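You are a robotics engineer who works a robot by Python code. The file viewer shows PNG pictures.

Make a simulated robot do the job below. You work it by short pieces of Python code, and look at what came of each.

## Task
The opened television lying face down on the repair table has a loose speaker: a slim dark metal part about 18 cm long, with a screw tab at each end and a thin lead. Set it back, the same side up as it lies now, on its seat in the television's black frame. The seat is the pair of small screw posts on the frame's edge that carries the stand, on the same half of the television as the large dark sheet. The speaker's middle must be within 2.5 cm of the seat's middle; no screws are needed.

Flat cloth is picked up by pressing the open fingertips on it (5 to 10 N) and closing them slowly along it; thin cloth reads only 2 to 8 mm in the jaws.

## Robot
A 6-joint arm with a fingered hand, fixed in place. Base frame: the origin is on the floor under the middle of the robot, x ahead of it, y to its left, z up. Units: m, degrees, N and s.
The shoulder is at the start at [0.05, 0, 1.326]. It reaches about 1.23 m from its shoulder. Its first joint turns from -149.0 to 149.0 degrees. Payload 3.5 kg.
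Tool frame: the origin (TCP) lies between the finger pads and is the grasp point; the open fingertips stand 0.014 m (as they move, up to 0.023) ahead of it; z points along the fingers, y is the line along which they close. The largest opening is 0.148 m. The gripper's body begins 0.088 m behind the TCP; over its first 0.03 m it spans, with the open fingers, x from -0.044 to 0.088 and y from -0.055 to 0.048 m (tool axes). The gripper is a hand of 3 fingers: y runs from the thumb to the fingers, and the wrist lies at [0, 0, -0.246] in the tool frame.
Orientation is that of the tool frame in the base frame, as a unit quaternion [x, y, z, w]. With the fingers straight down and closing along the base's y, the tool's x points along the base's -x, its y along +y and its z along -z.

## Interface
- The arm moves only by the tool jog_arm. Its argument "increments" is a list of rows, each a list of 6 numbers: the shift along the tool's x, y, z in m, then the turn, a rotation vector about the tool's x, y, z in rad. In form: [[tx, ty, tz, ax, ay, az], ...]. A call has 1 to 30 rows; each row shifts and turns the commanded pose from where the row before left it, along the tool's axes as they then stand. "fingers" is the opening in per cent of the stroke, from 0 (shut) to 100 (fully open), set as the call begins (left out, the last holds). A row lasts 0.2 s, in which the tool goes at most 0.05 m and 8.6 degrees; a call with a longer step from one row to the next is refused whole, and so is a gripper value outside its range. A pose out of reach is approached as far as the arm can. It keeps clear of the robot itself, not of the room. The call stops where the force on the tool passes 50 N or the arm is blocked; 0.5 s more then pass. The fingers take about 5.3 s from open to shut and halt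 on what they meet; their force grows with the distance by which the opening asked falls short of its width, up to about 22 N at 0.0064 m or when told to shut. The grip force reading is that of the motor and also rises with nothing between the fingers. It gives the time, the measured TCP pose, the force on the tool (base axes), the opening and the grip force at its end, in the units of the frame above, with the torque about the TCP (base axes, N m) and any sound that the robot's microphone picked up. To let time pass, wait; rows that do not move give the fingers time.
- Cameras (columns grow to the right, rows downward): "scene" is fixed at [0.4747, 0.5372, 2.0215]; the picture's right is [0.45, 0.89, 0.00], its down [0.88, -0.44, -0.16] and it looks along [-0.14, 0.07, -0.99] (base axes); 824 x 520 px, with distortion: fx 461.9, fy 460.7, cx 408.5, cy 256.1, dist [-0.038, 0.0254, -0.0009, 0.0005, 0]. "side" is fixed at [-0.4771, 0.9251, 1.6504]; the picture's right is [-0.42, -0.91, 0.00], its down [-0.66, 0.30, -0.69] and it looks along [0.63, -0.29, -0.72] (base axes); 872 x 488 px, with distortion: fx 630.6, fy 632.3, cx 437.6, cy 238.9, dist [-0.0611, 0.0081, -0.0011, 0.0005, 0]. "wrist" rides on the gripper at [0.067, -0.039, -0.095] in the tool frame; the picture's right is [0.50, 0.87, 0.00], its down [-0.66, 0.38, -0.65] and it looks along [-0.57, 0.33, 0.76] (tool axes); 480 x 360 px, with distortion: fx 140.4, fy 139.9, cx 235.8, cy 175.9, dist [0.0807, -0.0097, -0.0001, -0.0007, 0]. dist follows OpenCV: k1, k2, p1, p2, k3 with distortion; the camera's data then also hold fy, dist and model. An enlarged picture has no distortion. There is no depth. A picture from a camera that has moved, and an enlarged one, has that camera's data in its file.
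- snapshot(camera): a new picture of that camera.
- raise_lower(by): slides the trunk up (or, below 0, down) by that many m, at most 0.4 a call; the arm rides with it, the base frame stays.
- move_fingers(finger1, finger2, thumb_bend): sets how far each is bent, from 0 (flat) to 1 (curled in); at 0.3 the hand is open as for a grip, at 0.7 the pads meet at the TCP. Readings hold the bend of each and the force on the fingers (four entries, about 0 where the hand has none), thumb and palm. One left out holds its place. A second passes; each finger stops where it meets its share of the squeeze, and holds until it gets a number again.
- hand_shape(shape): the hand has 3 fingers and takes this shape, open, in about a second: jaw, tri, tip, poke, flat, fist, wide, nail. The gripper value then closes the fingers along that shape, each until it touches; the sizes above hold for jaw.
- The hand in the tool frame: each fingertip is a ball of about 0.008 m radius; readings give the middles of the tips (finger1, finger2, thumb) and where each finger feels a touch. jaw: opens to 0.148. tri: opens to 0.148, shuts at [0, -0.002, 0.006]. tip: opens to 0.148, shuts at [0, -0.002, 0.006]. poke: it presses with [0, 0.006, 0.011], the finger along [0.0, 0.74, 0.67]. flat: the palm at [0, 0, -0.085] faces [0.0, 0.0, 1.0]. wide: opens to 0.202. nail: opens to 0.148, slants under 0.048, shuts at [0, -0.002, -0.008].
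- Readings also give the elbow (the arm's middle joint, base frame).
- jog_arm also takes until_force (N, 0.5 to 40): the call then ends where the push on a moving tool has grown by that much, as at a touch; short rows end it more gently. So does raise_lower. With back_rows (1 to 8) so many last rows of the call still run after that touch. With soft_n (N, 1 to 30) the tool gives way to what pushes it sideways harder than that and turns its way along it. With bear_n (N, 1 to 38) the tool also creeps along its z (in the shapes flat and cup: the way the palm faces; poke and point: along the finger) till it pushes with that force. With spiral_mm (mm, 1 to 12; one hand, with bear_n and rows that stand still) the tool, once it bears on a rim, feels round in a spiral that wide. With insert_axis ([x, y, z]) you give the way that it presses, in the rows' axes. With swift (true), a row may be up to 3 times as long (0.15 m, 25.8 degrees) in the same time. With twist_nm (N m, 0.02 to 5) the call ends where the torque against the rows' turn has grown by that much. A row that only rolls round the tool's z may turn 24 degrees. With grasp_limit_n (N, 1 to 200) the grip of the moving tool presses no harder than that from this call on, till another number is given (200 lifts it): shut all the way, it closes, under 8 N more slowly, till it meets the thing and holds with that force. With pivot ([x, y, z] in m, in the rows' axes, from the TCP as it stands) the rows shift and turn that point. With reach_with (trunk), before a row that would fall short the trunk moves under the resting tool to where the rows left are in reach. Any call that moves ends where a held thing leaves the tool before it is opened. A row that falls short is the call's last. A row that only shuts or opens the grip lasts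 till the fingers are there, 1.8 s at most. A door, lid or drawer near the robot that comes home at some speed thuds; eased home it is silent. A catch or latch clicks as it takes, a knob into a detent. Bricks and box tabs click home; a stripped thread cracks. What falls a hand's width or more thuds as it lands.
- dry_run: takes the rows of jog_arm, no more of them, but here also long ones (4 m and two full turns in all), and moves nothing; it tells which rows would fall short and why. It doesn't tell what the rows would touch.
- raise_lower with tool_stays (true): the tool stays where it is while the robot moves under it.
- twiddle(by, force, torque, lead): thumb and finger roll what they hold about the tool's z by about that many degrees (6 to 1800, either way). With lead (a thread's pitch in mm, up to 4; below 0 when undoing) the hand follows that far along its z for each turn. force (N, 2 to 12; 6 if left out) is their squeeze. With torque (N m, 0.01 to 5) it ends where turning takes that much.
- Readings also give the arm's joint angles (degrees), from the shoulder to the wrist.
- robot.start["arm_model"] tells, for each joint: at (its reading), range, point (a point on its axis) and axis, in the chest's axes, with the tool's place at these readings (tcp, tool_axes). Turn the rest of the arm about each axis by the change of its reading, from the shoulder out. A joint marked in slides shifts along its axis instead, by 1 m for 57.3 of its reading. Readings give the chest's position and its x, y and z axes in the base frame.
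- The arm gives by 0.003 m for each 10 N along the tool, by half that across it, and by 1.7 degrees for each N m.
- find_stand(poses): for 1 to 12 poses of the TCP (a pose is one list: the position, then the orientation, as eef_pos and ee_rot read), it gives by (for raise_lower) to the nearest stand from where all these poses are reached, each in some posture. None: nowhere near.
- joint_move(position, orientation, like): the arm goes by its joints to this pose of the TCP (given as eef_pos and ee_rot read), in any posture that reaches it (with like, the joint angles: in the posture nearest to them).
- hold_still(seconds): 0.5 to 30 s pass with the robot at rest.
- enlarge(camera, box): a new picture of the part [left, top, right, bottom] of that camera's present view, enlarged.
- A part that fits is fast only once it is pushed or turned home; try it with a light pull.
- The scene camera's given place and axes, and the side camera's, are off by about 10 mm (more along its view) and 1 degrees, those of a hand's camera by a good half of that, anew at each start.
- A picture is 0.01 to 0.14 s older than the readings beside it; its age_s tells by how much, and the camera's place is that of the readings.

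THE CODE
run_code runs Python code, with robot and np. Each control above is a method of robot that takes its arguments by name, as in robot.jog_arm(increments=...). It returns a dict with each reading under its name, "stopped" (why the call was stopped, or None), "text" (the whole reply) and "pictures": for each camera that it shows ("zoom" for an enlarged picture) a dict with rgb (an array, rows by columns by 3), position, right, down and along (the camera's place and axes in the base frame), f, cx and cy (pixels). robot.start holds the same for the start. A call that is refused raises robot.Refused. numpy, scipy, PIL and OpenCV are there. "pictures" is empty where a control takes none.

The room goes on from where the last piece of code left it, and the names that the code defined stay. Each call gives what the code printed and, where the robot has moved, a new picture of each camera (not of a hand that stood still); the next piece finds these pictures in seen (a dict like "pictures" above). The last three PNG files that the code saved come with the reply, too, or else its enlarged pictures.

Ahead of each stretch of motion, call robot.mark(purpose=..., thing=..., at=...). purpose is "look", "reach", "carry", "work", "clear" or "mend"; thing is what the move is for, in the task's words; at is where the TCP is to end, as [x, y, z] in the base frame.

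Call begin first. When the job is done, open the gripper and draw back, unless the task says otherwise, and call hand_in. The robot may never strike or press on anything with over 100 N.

Request:
begin()

```text
The code runs in /workdir/runs/start0.
time_s: 0.0
eef_pos: [-0.2014, 0.5086, 1.0792]
ee_rot: [0.0, 1.0, 0.0, -0.001]
force: [0.4, 0.1, 0.2]
wrist_torque: [-0.01, -0.01, 0.0]
grip_width: 0.1476
finger_force: 0.1
shape: jaw
bend: [0.3, 0.3, 0.3]
finger forces: [0.0, 0.1, 0.0, 0.0, 0.0, 0.1]
fingertips: [[0.071, 0.041, 0.0053], [-0.071, 0.0405, 0.0059], [-0.0002, -0.0825, 0.0064]]
joint angles: [-116.2, 0.0, 4.4, 2.9, 0.1, -90.0, 26.2]
elbow: [-0.1551, 0.4217, 1.3275]
trunk travel left (down, up): [-0.841, 0.129]
chest position: [-0.0003, 0.0002, 1.3249]
chest axes: [[1.0, 0.0, 0.0], [0.0, 1.0, -0.0001], [0.0, 0.0001, 1.0]]
at 0 s; pictures: scene, wrist, side
```

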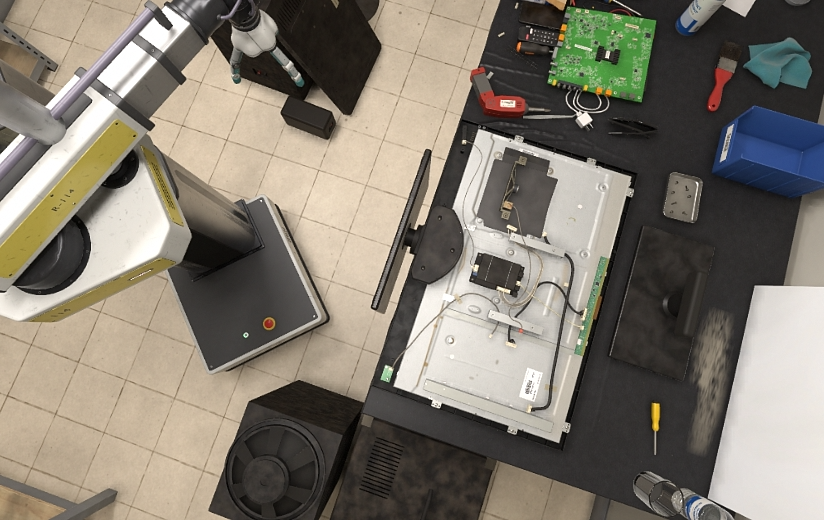

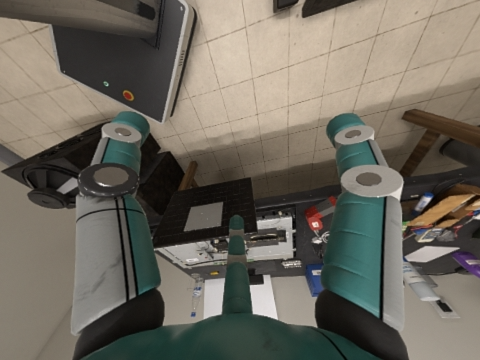

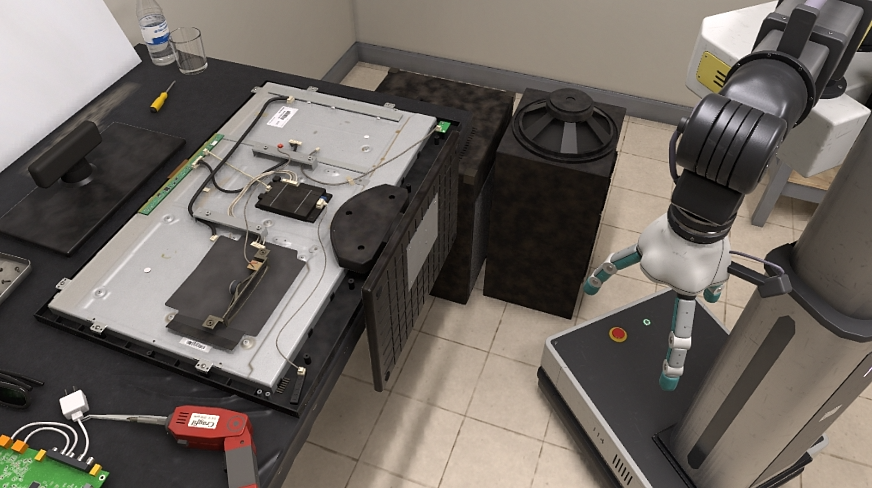

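```python
from PIL import Image
import json
print({k:v for k,v in robot.start.items() if k not in('pictures','text')})
for k,p in robot.start['pictures'].items():
    print(k,{a:b for a,b in p.items() if a!='rgb'})
Z={}
def zoom(cam,box,name):
    r=robot.enlarge(camera=cam,box=box)
    p=r['pictures']['zoom']
    Z[name]=p
    Image.fromarray(np.array(p['rgb']).astype(np.uint8)).save(name+'.png')
    print(name,np.array(p['rgb']).shape,{a:b for a,b in p.items() if a!='rgb'})
    return p
zoom('scene',[420,110,590,260],'s1')
zoom('side',[150,220,390,420],'d1')
```

```text
{'stopped': None, 'time_s': 0.0, 'eef_pos': [-0.2014, 0.5086, 1.0792], 'ee_rot': [0.0, 1.0, 0.0, -0.001], 'force': [0.4, 0.1, 0.2], 'wrist_torque': [-0.01, -0.01, 0.0], 'grip_width': 0.1476, 'finger_force': 0.1, 'shape': 'jaw', 'bend': [0.3, 0.3, 0.3], 'finger forces': [0.0, 0.1, 0.0, 0.0, 0.0, 0.1], 'fingertips': [[0.071, 0.041, 0.0053], [-0.071, 0.0405, 0.0059], [-0.0002, -0.0825, 0.0064]], 'joint angles': [-116.2, 0.0, 4.4, 2.9, 0.1, -90.0, 26.2], 'elbow': [-0.1551, 0.4217, 1.3275], 'trunk travel left (down, up)': [-0.841, 0.129], 'chest position': [-0.0003, 0.0002, 1.3249], 'chest axes': [[1.0, 0.0, 0.0], [0.0, 1.0, -0.0001], [0.0, 0.0001, 1.0]], 'arm_model': {'at': [-116.23, 0.0, 4.38, 2.91, 0.09, -89.96, 26.22], 'range': [[-147.0, 147.0], [0.0, 0.0], [0.0, 16.0], [0.0, 16.0], [-164.0, 164.0], [-115.0, 115.0], [-172.0, 172.0]], 'point': [[0.0501, -0.0002, -0.1099], [0.0501, -0.0002, 0.0001], [-0.1252, 0.3554, 0.0001], [-0.1564, 0.4189, 0.0001], [-0.1564, 0.4189, 0.0001], [-0.2006, 0.5086, 0.0002], [-0.2007, 0.5086, -0.0648]], 'axis': [[0.0, 0.0001, -1.0], [0.0, 0.0, 0.0], [-0.442, 0.897, 0.0002], [-0.442, 0.897, 0.0002], [-0.442, 0.897, 0.0002], [0.897, 0.442, -0.0015], [-0.0017, 0.0001, -1.0]], 'slides':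 [False, False, True, True, False, False, False], 'tcp': [-0.2011, 0.5086, -0.2455], 'tool_axes': [[-1.0, -0.0002, 0.0017], [-0.0002, 1.0, 0.0001], [-0.0017, 0.0001, -1.0]]}}
scene {'position': array([0.4747, 0.5372, 2.0215]), 'right': array([0.4505, 0.8928, 0.    ]), 'down': array([ 0.8815, -0.4448, -0.1585]), 'along': array([-0.1415,  0.0714, -0.9874]), 'f': 461.9, 'cx': 408.5, 'cy': 256.1, 'fy': 460.7, 'dist': array([-0.038 ,  0.0254, -0.0009,  0.0005,  0.    ]), 'model': 'radial', 'age_s': 0.101}
wrist {'position': array([-0.269 ,  0.4678,  1.1749]), 'right': array([-5.005e-01,  8.657e-01, -4.000e-04]), 'down': array([0.6554, 0.3792, 0.6532]), 'along': array([ 0.5656,  0.3267, -0.7571]), 'f': 140.4, 'cx': 235.8, 'cy': 175.9, 'fy': 139.9, 'dist': array([ 0.0807, -0.0097, -0.0001, -0.0007,  0.    ]), 'model': 'radial', 'age_s': 0.091}
side {'position': array([-0.4771,  0.9251,  1.6504]), 'right': array([-0.4172, -0.9088,  0.    ]), 'down': array([-0.6571,  0.3017, -0.6908]), 'along': array([ 0.6278, -0.2882, -0.7231]), 'f': 630.6, 'cx': 437.6, 'cy': 238.9, 'fy': 632.3, 'dist': array([-0.0611,  0.0081, -0.0011,  0.0005,  0.    ]), 'model': 'radial', 'age_s': 0.117}
s1 (517, 824, 3) {'position': array([0.4747, 0.5372, 2.0215]), 'right': array([0.4505, 0.8928, 0.    ]), 'down': array([ 0.8815, -0.4448, -0.1585]), 'along': array([-0.1415,  0.0714, -0.9874]), 'f': 1578.1, 'cx': 80.1, 'cy': 503.6, 'age_s': 0.101}
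d1 (487, 872, 3) {'position': array([-0.4771,  0.9251,  1.6504]), 'right': array([-0.4172, -0.9088,  0.    ]), 'down': array([-0.6571,  0.3017, -0.6908]), 'along': array([ 0.6278, -0.2882, -0.7231]), 'f': 1512.1, 'cx': 844.6, 'cy': 45.3, 'age_s': 0.117}
at 0 s; pictures: s1.png, d1.png
```

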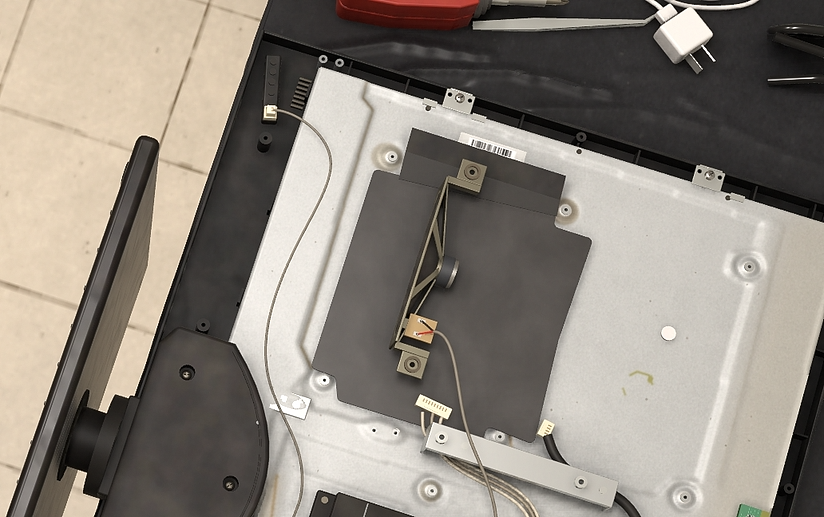

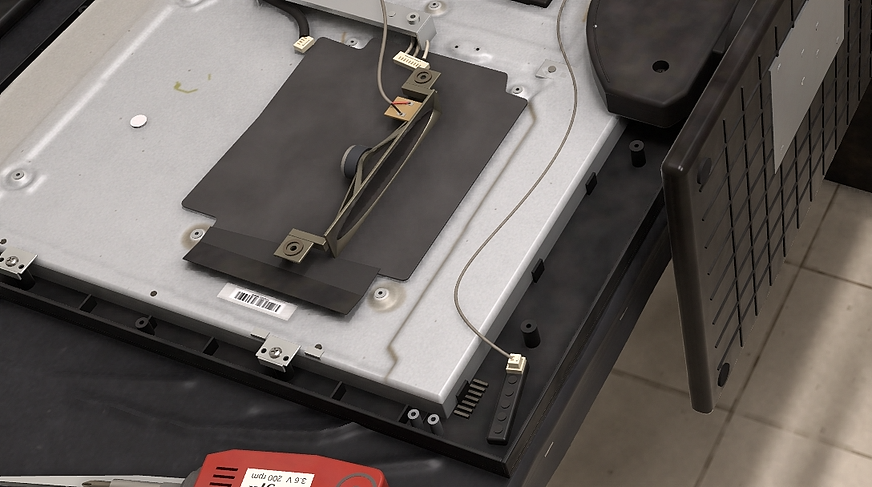

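```python
zoom('scene',[465,145,565,230],'s2')
zoom('side',[180,245,305,340],'d2')
zoom('side',[265,265,400,400],'d3')
```

```text
s2 (517, 824, 3) {'position': array([0.4747, 0.5372, 2.0215]), 'right': array([0.4505, 0.8928, 0.    ]), 'down': array([ 0.8815, -0.4448, -0.1585]), 'along': array([-0.1415,  0.0714, -0.9874]), 'f': 2788.4, 'cx': -233.3, 'cy': 675.5, 'age_s': 0.101}
d2 (487, 872, 3) {'position': array([-0.4771,  0.9251,  1.6504]), 'right': array([-0.4172, -0.9088,  0.    ]), 'down': array([-0.6571,  0.3017, -0.6908]), 'along': array([ 0.6278, -0.2882, -0.7231]), 'f': 3196.3, 'cx': 1434.3, 'cy': -31.0, 'age_s': 0.117}
d3 (487, 872, 3) {'position': array([-0.4771,  0.9251,  1.6504]), 'right': array([-0.4172, -0.9088,  0.    ]), 'down': array([-0.6571,  0.3017, -0.6908]), 'along': array([ 0.6278, -0.2882, -0.7231]), 'f': 2255.3, 'cx': 814.8, 'cy': -93.4, 'age_s': 0.117}
at 0 s; pictures: s2.png, d2.png, d3.png
```

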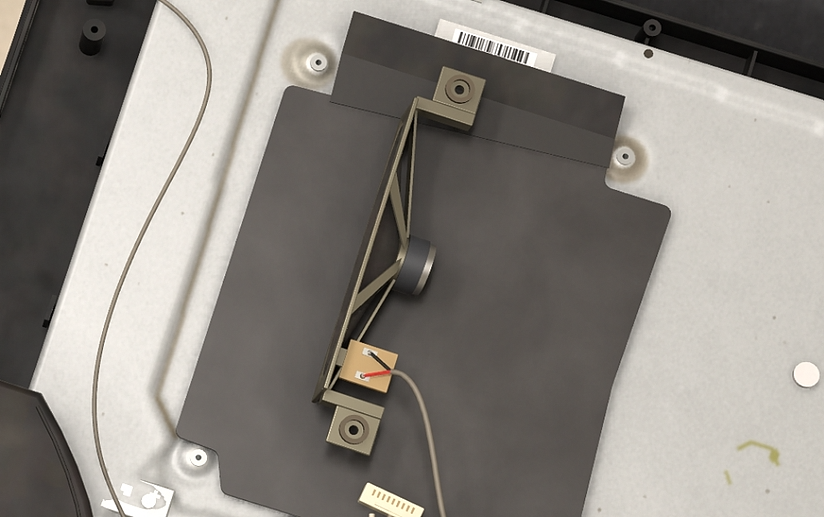

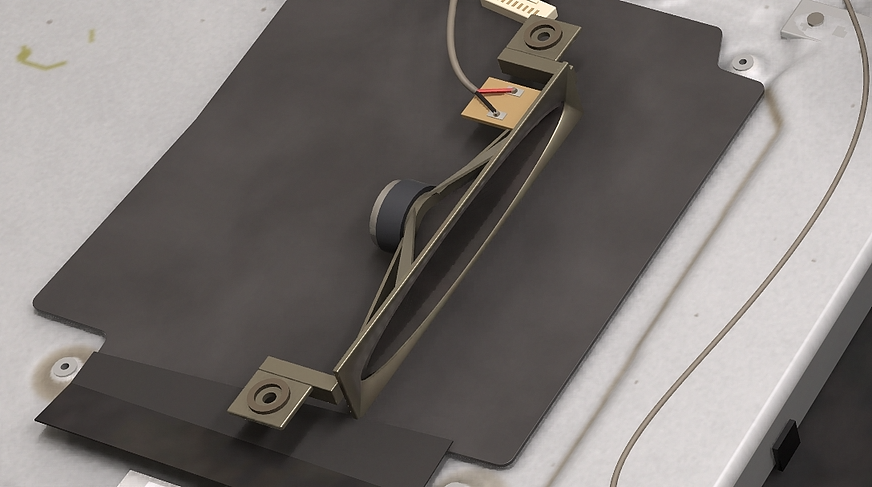

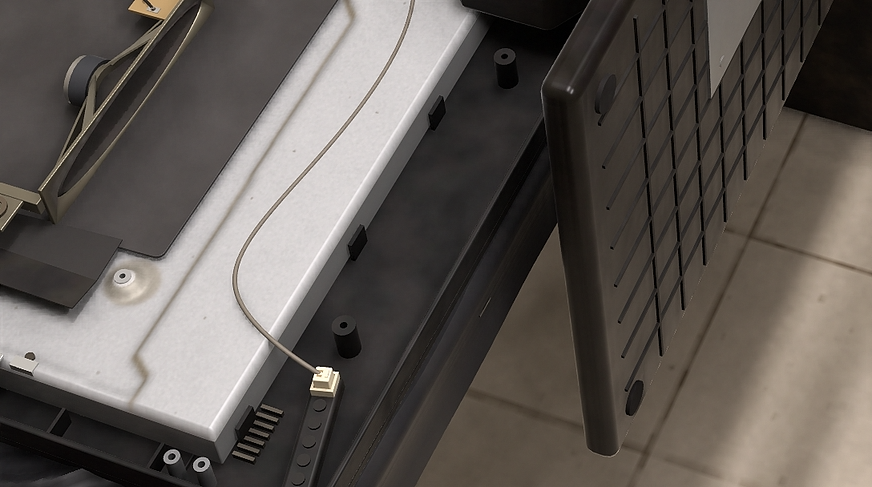

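```python
zoom('scene',[410,135,510,220],'s3')
zoom('scene',[460,190,590,320],'s4')
zoom('side',[200,150,350,280],'d4')
```

```text
s3 (517, 824, 3) {'position': array([0.4747, 0.5372, 2.0215]), 'right': array([0.4505, 0.8928, 0.    ]), 'down': array([ 0.8815, -0.4448, -0.1585]), 'along': array([-0.1415,  0.0714, -0.9874]), 'f': 2791.1, 'cx': 99.6, 'cy': 736.0, 'age_s': 0.101}
s4 (517, 824, 3) {'position': array([0.4747, 0.5372, 2.0215]), 'right': array([0.4505, 0.8928, 0.    ]), 'down': array([ 0.8815, -0.4448, -0.1585]), 'along': array([-0.1415,  0.0714, -0.9874]), 'f': 1823.5, 'cx': -50.0, 'cy': 262.7, 'age_s': 0.101}
d4 (487, 872, 3) {'position': array([-0.4771,  0.9251,  1.6504]), 'right': array([-0.4172, -0.9088,  0.    ]), 'down': array([-0.6571,  0.3017, -0.6908]), 'along': array([ 0.6278, -0.2882, -0.7231]), 'f': 2347.3, 'cx': 1045.9, 'cy': 332.8, 'age_s': 0.117}
at 0 s; pictures: s3.png, s4.png, d4.png
```

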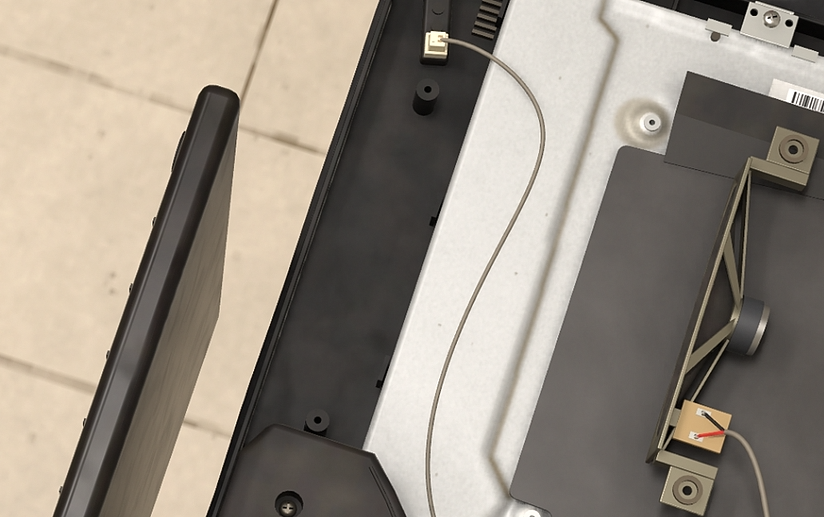

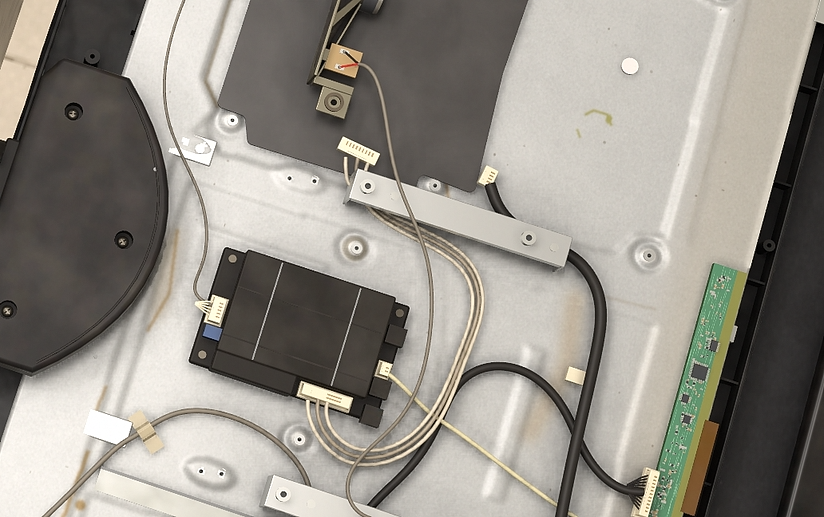

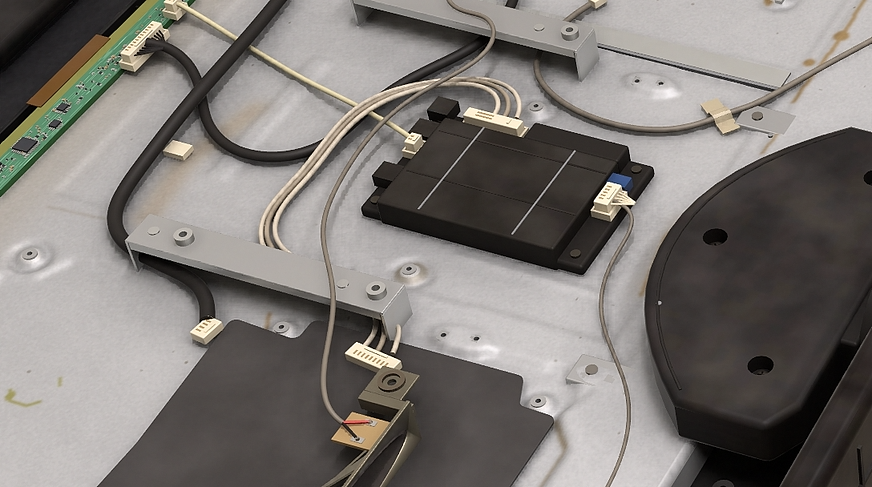

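```python
zoom('scene',[470,285,570,365],'s5')
zoom('side',[230,110,350,200],'d5')
def ray(p,u,v):
    d=np.array(p['along'])+np.array(p['right'])*(u-p['cx'])/p['f']+np.array(p['down'])*(v-p['cy'])/p.get('fy',p['f'])
    return np.array(p['position']),d/np.linalg.norm(d)
def tri(rs):
    A=np.zeros((3,3));b=np.zeros(3)
    for o,d in rs:
        M=np.eye(3)-np.outer(d,d);A+=M;b+=M@o
    x=np.linalg.solve(A,b)
    return x,[np.linalg.norm(np.cross(x-o,d)) for o,d in rs]
pts={
'tabA':(('s2',459,89),('d2',269,397)),
'tabB':(('s2',353,429),('d2',544,35)),
'cornA':(('s2',417,98),('d2',335,373)),
'cornB':(('s2',325,392),('d2',569,64)),
'postA':(('s3',428,89),('d3',344,324)),
'postB':(('s3',317,419),('d3',505,56)),
'boss1':(('s2',318,63),('d2',None,None)),
'boss1b':(('s2',318,63),('d3',122,276)),
'boss2':(('s2',625,156),('d2',65,366)),
'boss3':(('s2',198,457),('d2',742,62)),
'dot':(('s1',668,333),('d1',139,121)),
'sold1':(('s2',369,352),('d2',495,114)),
'sold2':(('s2',362,376),('d2',514,91)),
'standcorner':(('s3',220,92),('d3',560,90)),
'panelcorner':(('s1',319,69),('d1',447,403)),
'br1':(('s4',367,186),('d4',376,289)),
'br2':(('s4',528,238),('d4',183,236)),
'standscrew':(('s4',73,111),('d4',761,365)),
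'standscrew2':(('s4',124,239),('d4',715,237)),
}
T={}
for k,(a,b) in pts.items():
    if b[1] is None: continue
    x,e=tri([ray(Z[a[0]],*a[1:]),ray(Z[b[0]],*b[1:])]);T[k]=x
    print(k,x.round(4),np.round(e,4))
print(np.linalg.norm(T['tabA']-T['tabB']),np.linalg.norm(T['postA']-T['postB']))
```

```text
s5 (517, 824, 3) {'position': array([0.4747, 0.5372, 2.0215]), 'right': array([0.4505, 0.8928, 0.    ]), 'down': array([ 0.8815, -0.4448, -0.1585]), 'along': array([-0.1415,  0.0714, -0.9874]), 'f': 2954.7, 'cx': -304.5, 'cy': -185.9, 'age_s': 0.101}
d5 (487, 872, 3) {'position': array([-0.4771,  0.9251,  1.6504]), 'right': array([-0.4172, -0.9088,  0.    ]), 'down': array([-0.6571,  0.3017, -0.6908]), 'along': array([ 0.6278, -0.2882, -0.7231]), 'f': 3384.0, 'cx': 1233.6, 'cy': 695.5, 'age_s': 0.117}
tabA [0.2087 1.0108 0.8441] [0.0033 0.0033]
tabB [0.3232 0.8958 0.8438] [0.0025 0.0025]
cornA [0.2051 0.9901 0.8492] [0.0035 0.0035]
cornB [0.3036 0.8917 0.8469] [0.0027 0.0027]
postA [0.1036 0.8869 0.8199] [0.0037 0.0037]
postB [0.2177 0.7723 0.819 ] [0.0025 0.0025]
boss1b [0.1648 0.9681 0.8245] [0.0033 0.0033]
boss2 [0.2653 1.07   0.8241] [0.0034 0.0034]
boss3 [0.3011 0.8352 0.8242] [0.0021 0.0021]
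dot [0.3888 1.0932 0.8213] [0.003 0.003]
sold1 [0.2959 0.9192 0.8423] [0.0023 0.0023]
sold2 [0.3039 0.9112 0.842 ] [0.0025 0.0025]
standcorner [0.0997 0.7787 0.9287] [0.0029 0.0029]
panelcorner [0.0709 0.9509 0.8194] [0.0054 0.0054]
br1 [0.3836 0.8879 0.8462] [0.002 0.002]
br2 [0.4615 0.9657 0.8448] [0.0019 0.0019]
standscrew [0.2528 0.7377 0.8526] [0.002 0.002]
standscrew2 [0.3436 0.7284 0.8517] [0.0016 0.0016]
0.16232293145044208 0.16173636847384462
at 0 s; pictures: s5.png, d5.png
```

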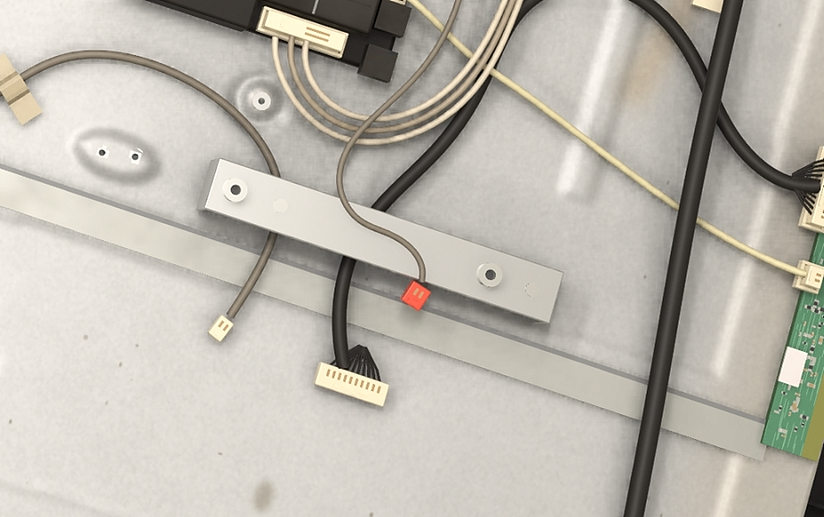

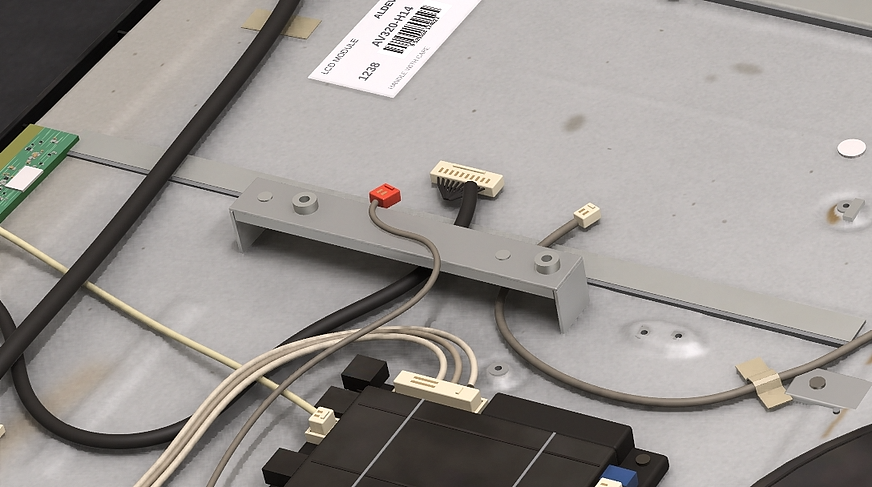

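```python
zoom('scene',[205,0,325,100],'s6')
zoom('side',[570,190,810,400],'d6')
zoom('wrist',[150,160,330,295],'w0')
def proj(p,X):
    d=np.array(X)-np.array(p['position'])
    z=d@np.array(p['along'])
    return np.array([p['cx']+p['f']*(d@np.array(p['right']))/z,p['cy']+p.get('fy',p['f'])*(d@np.array(p['down']))/z])
from scipy.spatial.transform import Rotation as Rot
s=robot.start
R0=Rot.from_quat(s['ee_rot']).as_matrix()
for t in s['fingertips']:
    X=np.array(s['eef_pos'])+R0@np.array(t)
    print(X.round(4),proj(Z['s6'],X).round(1),proj(Z['d6'],X).round(1))
```

```text
s6 (517, 824, 3) {'position': array([0.4747, 0.5372, 2.0215]), 'right': array([0.4505, 0.8928, 0.    ]), 'down': array([ 0.8815, -0.4448, -0.1585]), 'along': array([-0.1415,  0.0714, -0.9874]), 'f': 2331.2, 'cx': 1143.9, 'cy': 1310.6, 'age_s': 0.101}
d6 (487, 872, 3) {'position': array([-0.4771,  0.9251,  1.6504]), 'right': array([-0.4172, -0.9088,  0.    ]), 'down': array([-0.6571,  0.3017, -0.6908]), 'along': array([ 0.6278, -0.2882, -0.7231]), 'f': 1431.5, 'cx': -148.1, 'cy': 112.4, 'age_s': 0.117}
w0 (358, 480, 3) {'position': array([-0.269 ,  0.4678,  1.1749]), 'right': array([-5.005e-01,  8.657e-01, -4.000e-04]), 'down': array([0.6554, 0.3792, 0.6532]), 'along': array([ 0.5656,  0.3267, -0.7571]), 'f': 386.0, 'cx': 229.0, 'cy': 44.3, 'age_s': 0.091}
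[-0.2724  0.5496  1.074 ] [415.8 161. ] [412.4 441.8]
[-0.1304  0.5491  1.0732] [546.8 425.4] [231.4 223.1]
[-0.2012  0.4261  1.0728] [225.3 409.4] [511.2 243.3]
at 0 s; pictures: s6.png, d6.png, w0.png
```

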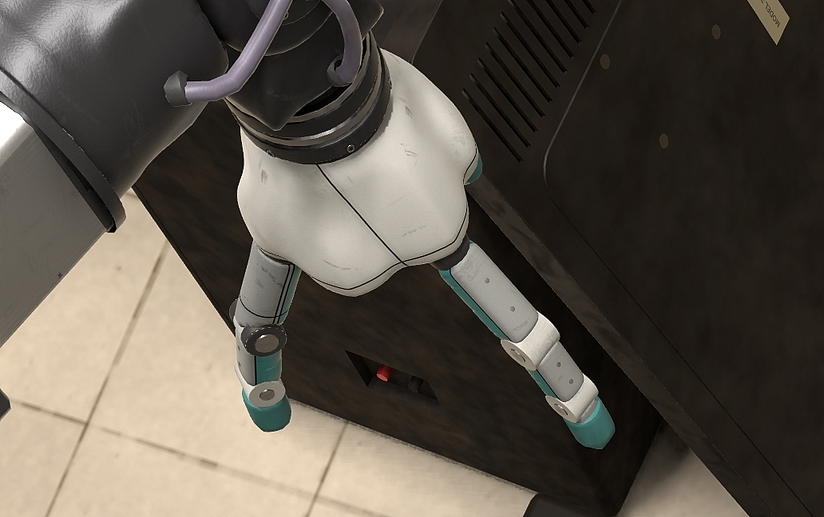

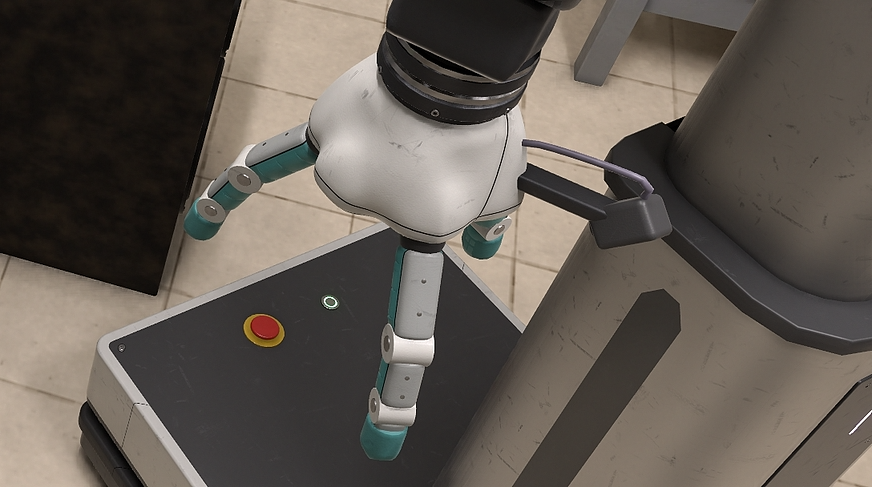

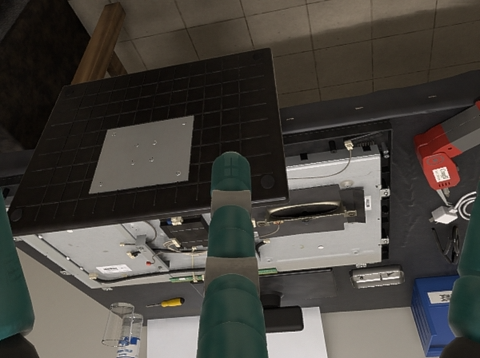

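```python
zoom('scene',[190,270,350,380],'s7')
zoom('scene',[370,350,580,460],'s8')
zoom('side',[240,70,470,160],'d8')
```

```text
s7 (517, 824, 3) {'position': array([0.4747, 0.5372, 2.0215]), 'right': array([0.4505, 0.8928, 0.    ]), 'down': array([ 0.8815, -0.4448, -0.1585]), 'along': array([-0.1415,  0.0714, -0.9874]), 'f': 2140.1, 'cx': 1059.2, 'cy': -64.9, 'age_s': 0.101}
s8 (517, 824, 3) {'position': array([0.4747, 0.5372, 2.0215]), 'right': array([0.4505, 0.8928, 0.    ]), 'down': array([ 0.8815, -0.4448, -0.1585]), 'along': array([-0.1415,  0.0714, -0.9874]), 'f': 1794.4, 'cx': 150.9, 'cy': -326.2, 'age_s': 0.101}
d8 (487, 872, 3) {'position': array([-0.4771,  0.9251,  1.6504]), 'right': array([-0.4172, -0.9088,  0.    ]), 'down': array([-0.6571,  0.3017, -0.6908]), 'along': array([ 0.6278, -0.2882, -0.7231]), 'f': 2367.9, 'cx': 749.8, 'cy': 710.7, 'age_s': 0.117}
at 0 s; pictures: s7.png, s8.png, d8.png
```

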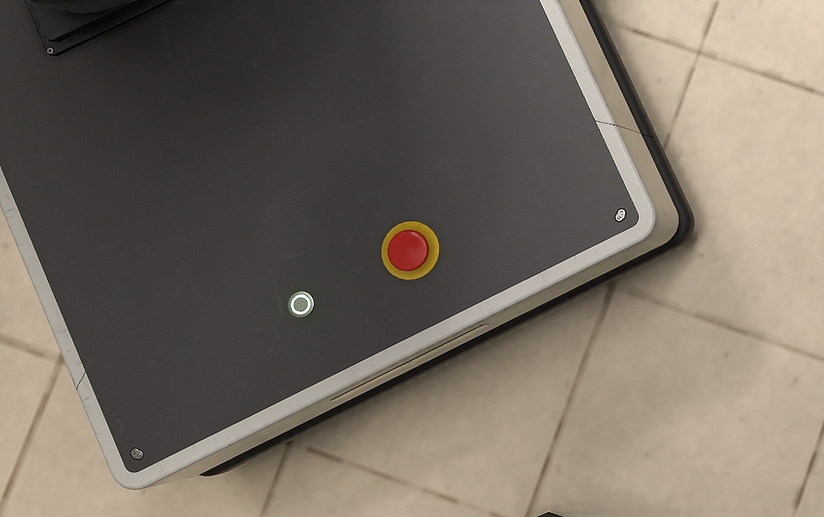

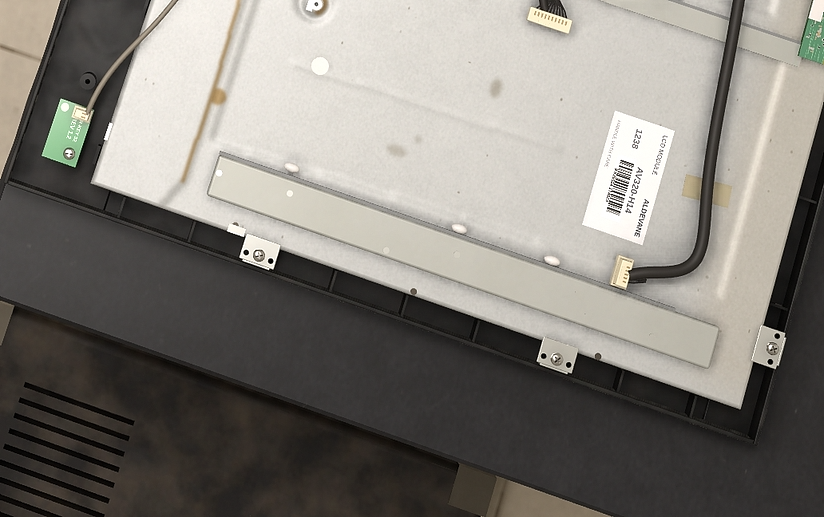

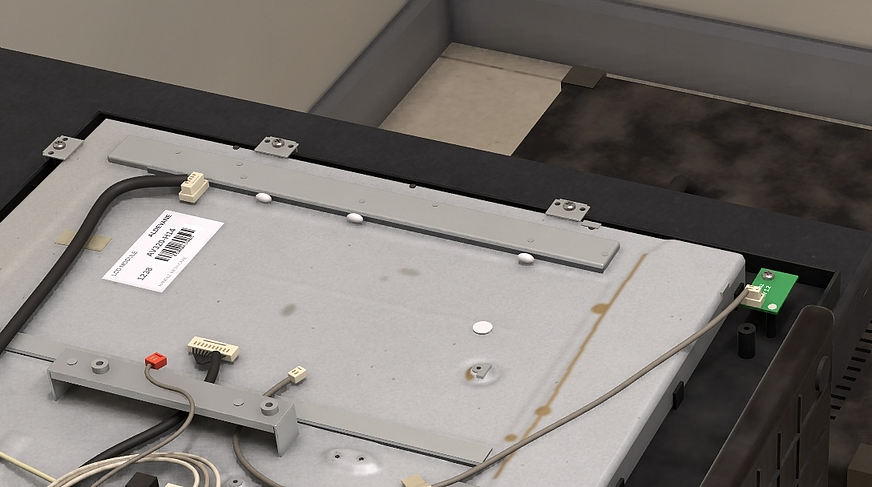

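```python
zoom('scene',[455,85,645,200],'s9')
zoom('side',[30,265,310,450],'d9')
zoom('wrist',[235,190,315,250],'w1')
```

```text
s9 (517, 824, 3) {'position': array([0.4747, 0.5372, 2.0215]), 'right': array([0.4505, 0.8928, 0.    ]), 'down': array([ 0.8815, -0.4448, -0.1585]), 'along': array([-0.1415,  0.0714, -0.9874]), 'f': 1979.2, 'cx': -199.4, 'cy': 750.1, 'age_s': 0.101}
d9 (487, 872, 3) {'position': array([-0.4771,  0.9251,  1.6504]), 'right': array([-0.4172, -0.9088,  0.    ]), 'down': array([-0.6571,  0.3017, -0.6908]), 'along': array([ 0.6278, -0.2882, -0.7231]), 'f': 1599.6, 'cx': 1133.3, 'cy': -66.5, 'age_s': 0.117}
w1 (358, 480, 3) {'position': array([-0.269 ,  0.4678,  1.1749]), 'right': array([-5.005e-01,  8.657e-01, -4.000e-04]), 'down': array([0.6554, 0.3792, 0.6532]), 'along': array([ 0.5656,  0.3267, -0.7571]), 'f': 852.6, 'cx': 7.5, 'cy': -83.9, 'age_s': 0.091}
at 0 s; pictures: s9.png, d9.png, w1.png
```

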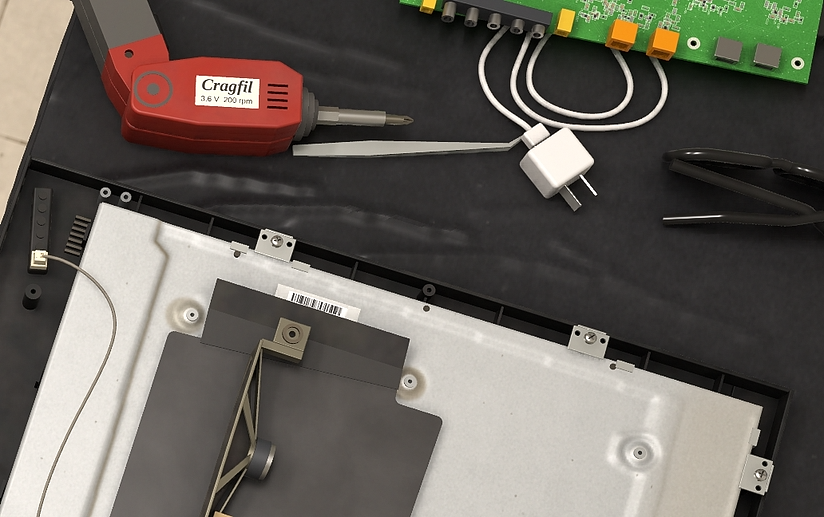

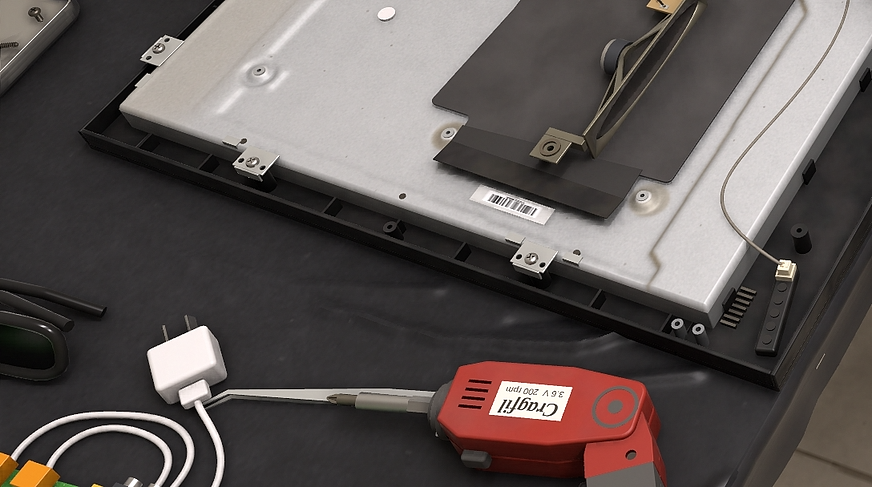

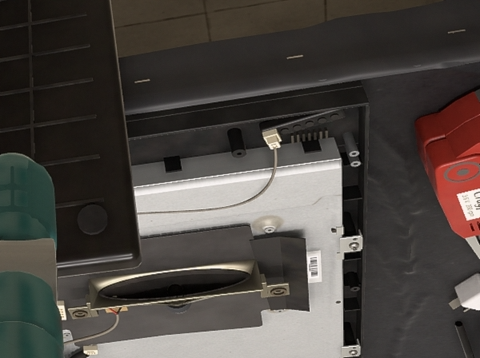

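```python
from scipy.optimize import least_squares
obs={
'tabA':[('s2',459,89),('d2',269,397),('w1',278,290)],
'tabB':[('s2',353,429),('d2',544,35)],
'postA':[('s3',428,89),('d3',344,324),('w1',238.5,153)],
'postB':[('s3',317,419),('d3',505,56)],
'boss1':[('s2',318,63),('d3',122,276),('w1',269,229)],
'boss2':[('s2',625,156),('d2',65,366)],
'boss3':[('s2',198,457),('d2',742,62)],
'dot':[('s1',668,333),('d1',139,121)],
'sold1':[('s2',369,352),('d2',495,114)],
'sold2':[('s2',362,376),('d2',514,91)],
'br1':[('s4',367,186),('d4',376,288)],
'br2':[('s4',528,238),('d4',183,235)],
'br3':[('s5',235,190),('d5',547,258)],
'br4':[('s5',490,275),('d5',304,199)],
'green':[('s7',300.5,304),('d6',330.5,301.5)],
'estop':[('s7',407,250),('d6',265,326)],
'bscrew':[('s7',620.5,215),('d6',121.5,348)],
'f1':[('s8',259,255),('d8',569,206)],
'f2':[('s8',557,358),('d8',278,143)],
'f3':[('s8',772,348),('d8',60,144)],
'gs':[('s8',69,154),('d8',768,274)],
'dot2':[('s8',319.5,65.5),('d8',482.5,327.5)],
'post3':[('s8',88,81),('d8',746.5,328)],
'n1':[('s9',276,241),('d9',532,259),('w1',353,244)],
'n2':[('s9',590,337),('d9',253,162)],
'n3':[('s9',761,474),('d9',158,48)],
'p1':[('s9',105.5,192),('d9',698.5,328.5),('w1',354,154)],
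'p2':[('s9',126,197),('d9',677.5,323.5),('w1',355.5,164)],
'boss4':[('s9',639,453),('d9',259,71)],
'h1':[('s9',426.5,308),('d9',402.5,196)],
'drv':[('s9',153,89),('d9',614.5,407),('w1',462,172)],
}
known={}
tips0=[np.array(s['eef_pos'])+R0@np.array(t) for t in s['fingertips']]
kobs=[(tips0[0],'d6',383,441,3),(tips0[1],'d6',201,224,3),(tips0[2],'d6',482,242,3),(tips0[1],'s6',593,430,3),(tips0[2],'s6',269,412,3),(tips0[1],'w0',231,170,3)]
same_z=[['boss1','boss2','boss3'],['br1','br2','br3','br4'],['f1','f2','f3','n1','n2','n3'],['postA','postB','post3'],['dot','dot2']]
camof=lambda n:{'s':0,'d':1,'w':2}[n[0]]
def corr(p,c,par):
    q=dict(p);v=par[6*c:6*c+6]
    M=np.array([p['right'],p['down'],p['along']]).T
    M2=M@Rot.from_rotvec(v[3:]).as_matrix()
    q['position']=np.array(p['position'])+M@v[:3]
    q['right'],q['down'],q['along']=M2.T
    return q
def BA():
    names=list(obs)
    x0=np.concatenate([np.zeros(18)]+[tri([ray(Z[n],u,v) for n,u,v in obs[k]])[0] for k in names])
    def res(x):
        par=x[:18];P={k:x[18+3*i:21+3*i] for i,k in enumerate(names)}
        C={n:corr(Z[n],camof(n),par) for n in Z}
        r=[]
        for k in names:
            for n,u,v in obs[k]: r+=list((proj(C[n],P[k])-[u,v])/1.0)
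        for X,n,u,v,sg in kobs: r+=list((proj(C[n],X)-[u,v])/sg)
        for g in same_z:
            m=np.mean([P[k][2] for k in g]); r+=[(P[k][2]-m)/0.0007 for k in g]
        for c,sc in enumerate([1,1,0.6]):
            r+=list(par[6*c:6*c+3]/(np.array([.007,.007,.012])*sc))+list(par[6*c+3:6*c+6]/(np.radians(.7)*sc))
        return np.array(r)
    o=least_squares(res,x0,x_scale=0.01)
    cov=np.linalg.inv(o.jac.T@o.jac)
    return o.x[:18],{k:o.x[18+3*i:21+3*i] for i,k in enumerate(names)},o,np.sqrt(np.diag(cov))
par,P,o,sd=BA()
print(o.cost,len(o.fun),np.abs(o.fun).max())
for c in range(3): print(par[6*c:6*c+3].round(4),np.degrees(par[6*c+3:6*c+6]).round(2))
for i,k in enumerate(P): print(k,P[k].round(4),sd[18+3*i:21+3*i].round(4))
```

```text
7.650076221276252 186 1.1051645074610719
[-0.0066 -0.0015  0.008 ] [ 0.08 -0.76 -0.04]
[ 0.004   0.0018 -0.0006] [0.23 0.77 0.14]
[-0.0002 -0.0035 -0.0003] [ 0.12  0.05 -0.32]
tabA [0.1983 0.9892 0.8506] [0.0032 0.0033 0.0022]
tabB [0.3114 0.875  0.8509] [0.0035 0.003  0.0022]
postA [0.0943 0.8672 0.8257] [0.0025 0.0025 0.0021]
postB [0.2072 0.7532 0.8256] [0.0027 0.0023 0.0021]
boss1 [0.1548 0.9471 0.8311] [0.0029 0.003  0.0023]
boss2 [0.254  1.0467 0.8313] [0.0036 0.0037 0.0024]
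boss3 [0.2896 0.8151 0.8313] [0.0033 0.0028 0.0022]
dot [0.3755 1.0686 0.8294] [0.0043 0.0041 0.0025]
sold1 [0.2845 0.8983 0.8493] [0.0034 0.0031 0.0022]
sold2 [0.2924 0.8903 0.849 ] [0.0034 0.003  0.0022]
br1 [0.3711 0.8667 0.8541] [0.0038 0.0032 0.0023]
br2 [0.4473 0.9428 0.8537] [0.0043 0.0037 0.0024]
br3 [0.5213 0.7242 0.8541] [0.0044 0.0032 0.0023]
br4 [0.5941 0.7968 0.8539] [0.0049 0.0037 0.0024]
green [ 0.1991 -0.0464  0.2597] [0.0041 0.0048 0.0065]
estop [0.1995 0.0508 0.2669] [0.0039 0.0042 0.0064]
bscrew [0.2503 0.2157 0.256 ] [0.0039 0.0036 0.0066]
f1 [0.6553 0.4986 0.833 ] [0.0051 0.0036 0.0025]
f2 [0.7937 0.637  0.8331] [0.0061 0.0042 0.0027]
f3 [0.8483 0.7599 0.8332] [0.0066 0.0045 0.0027]
gs [0.546  0.4181 0.8305] [0.0045 0.0032 0.0023]
dot2 [0.5687 0.5872 0.8294] [0.0046 0.0033 0.0025]
post3 [0.5106 0.4488 0.8255] [0.0043 0.0031 0.0022]
n1 [0.1361 1.0165 0.833 ] [0.0031 0.0033 0.0025]
n2 [0.2796 1.1594 0.8332] [0.0041 0.0043 0.0026]
n3 [0.4033 1.2082 0.8332] [0.0048 0.0048 0.0027]
p1 [0.0553 0.9397 0.8238] [0.0026 0.0028 0.0023]
p2 [0.064  0.9499 0.8235] [0.0026 0.0029 0.0023]
boss4 [0.3578 1.1504 0.8302] [0.0044 0.0044 0.0028]
h1 [0.2167 1.0798 0.8306] [0.0036 0.0038 0.0026]
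drv [0.0149 0.9925 0.8433] [0.0026 0.0031 0.0023]
at 0 s; pictures: none, as the robot has not moved
```

```python
C={n:corr(Z[n],camof(n),par) for n in Z}
eu=P['post3']-P['postA'];eu[2]=0;eu/=np.linalg.norm(eu);ez=np.array([0,0,1.]);ev=np.cross(ez,eu)
O=(P['postA']+P['postB'])/2;O[2]=0
B=np.array([eu,ev,ez])
uvz=lambda X:B@(np.array(X)-O)
xyz=lambda U:O+B.T@np.array(U)
print(eu,ev,O,np.degrees(np.arctan2(eu[1],eu[0])))
for k in ['tabA','tabB','postA','postB','sold1','sold2','dot','boss1']: print(k,uvz(P[k]).round(4))
def t2(*a):
    x,e=tri([ray(C[n],u,v) for n,u,v in a]);return uvz(x).round(4),np.round(e,4)
def onz(n,u,v,z):
    o,d=ray(C[n],u,v);return uvz(o+d*(z-o[2])/d[2]).round(4)
def onv(n,u,v,vv):
    o,d=ray(C[n],u,v);o=uvz(o);d=B@d;return (o+d*(vv-o[1])/d[1]).round(4)
def crop(n,box,k,name,g=1.0):
    a=np.array(Z[n]['rgb']).astype(float)/255
    im=Image.fromarray((a**g*255).astype(np.uint8)).crop(box);im=im.resize((im.width*k,im.height*k),Image.BICUBIC);im.save(name+'.png')
crop('s2',(300,170,480,350),5,'c1',0.7)
crop('d2',(340,120,560,300),5,'c2',0.7)
crop('d3',(280,20,580,420),3,'c3',0.5)
```

```text
[ 0.70526519 -0.70894359  0.        ] [ 0.70894359  0.70526519 -0.        ] [0.15073913 0.81021842 0.        ] -45.14902795269382
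tabA [-0.0934  0.1599  0.8506]
tabB [0.0674 0.1596 0.8509]
postA [-8.020e-02  2.000e-04  8.257e-01]
postB [ 8.020e-02 -2.000e-04  8.256e-01]
sold1 [0.0319 0.157  0.8493]
sold2 [0.0431 0.1569 0.849 ]
dot [-0.0247  0.3416  0.8294]
boss1 [-0.0942  0.0995  0.8311]
at 0 s; pictures: c1.png, c2.png, c3.png
```

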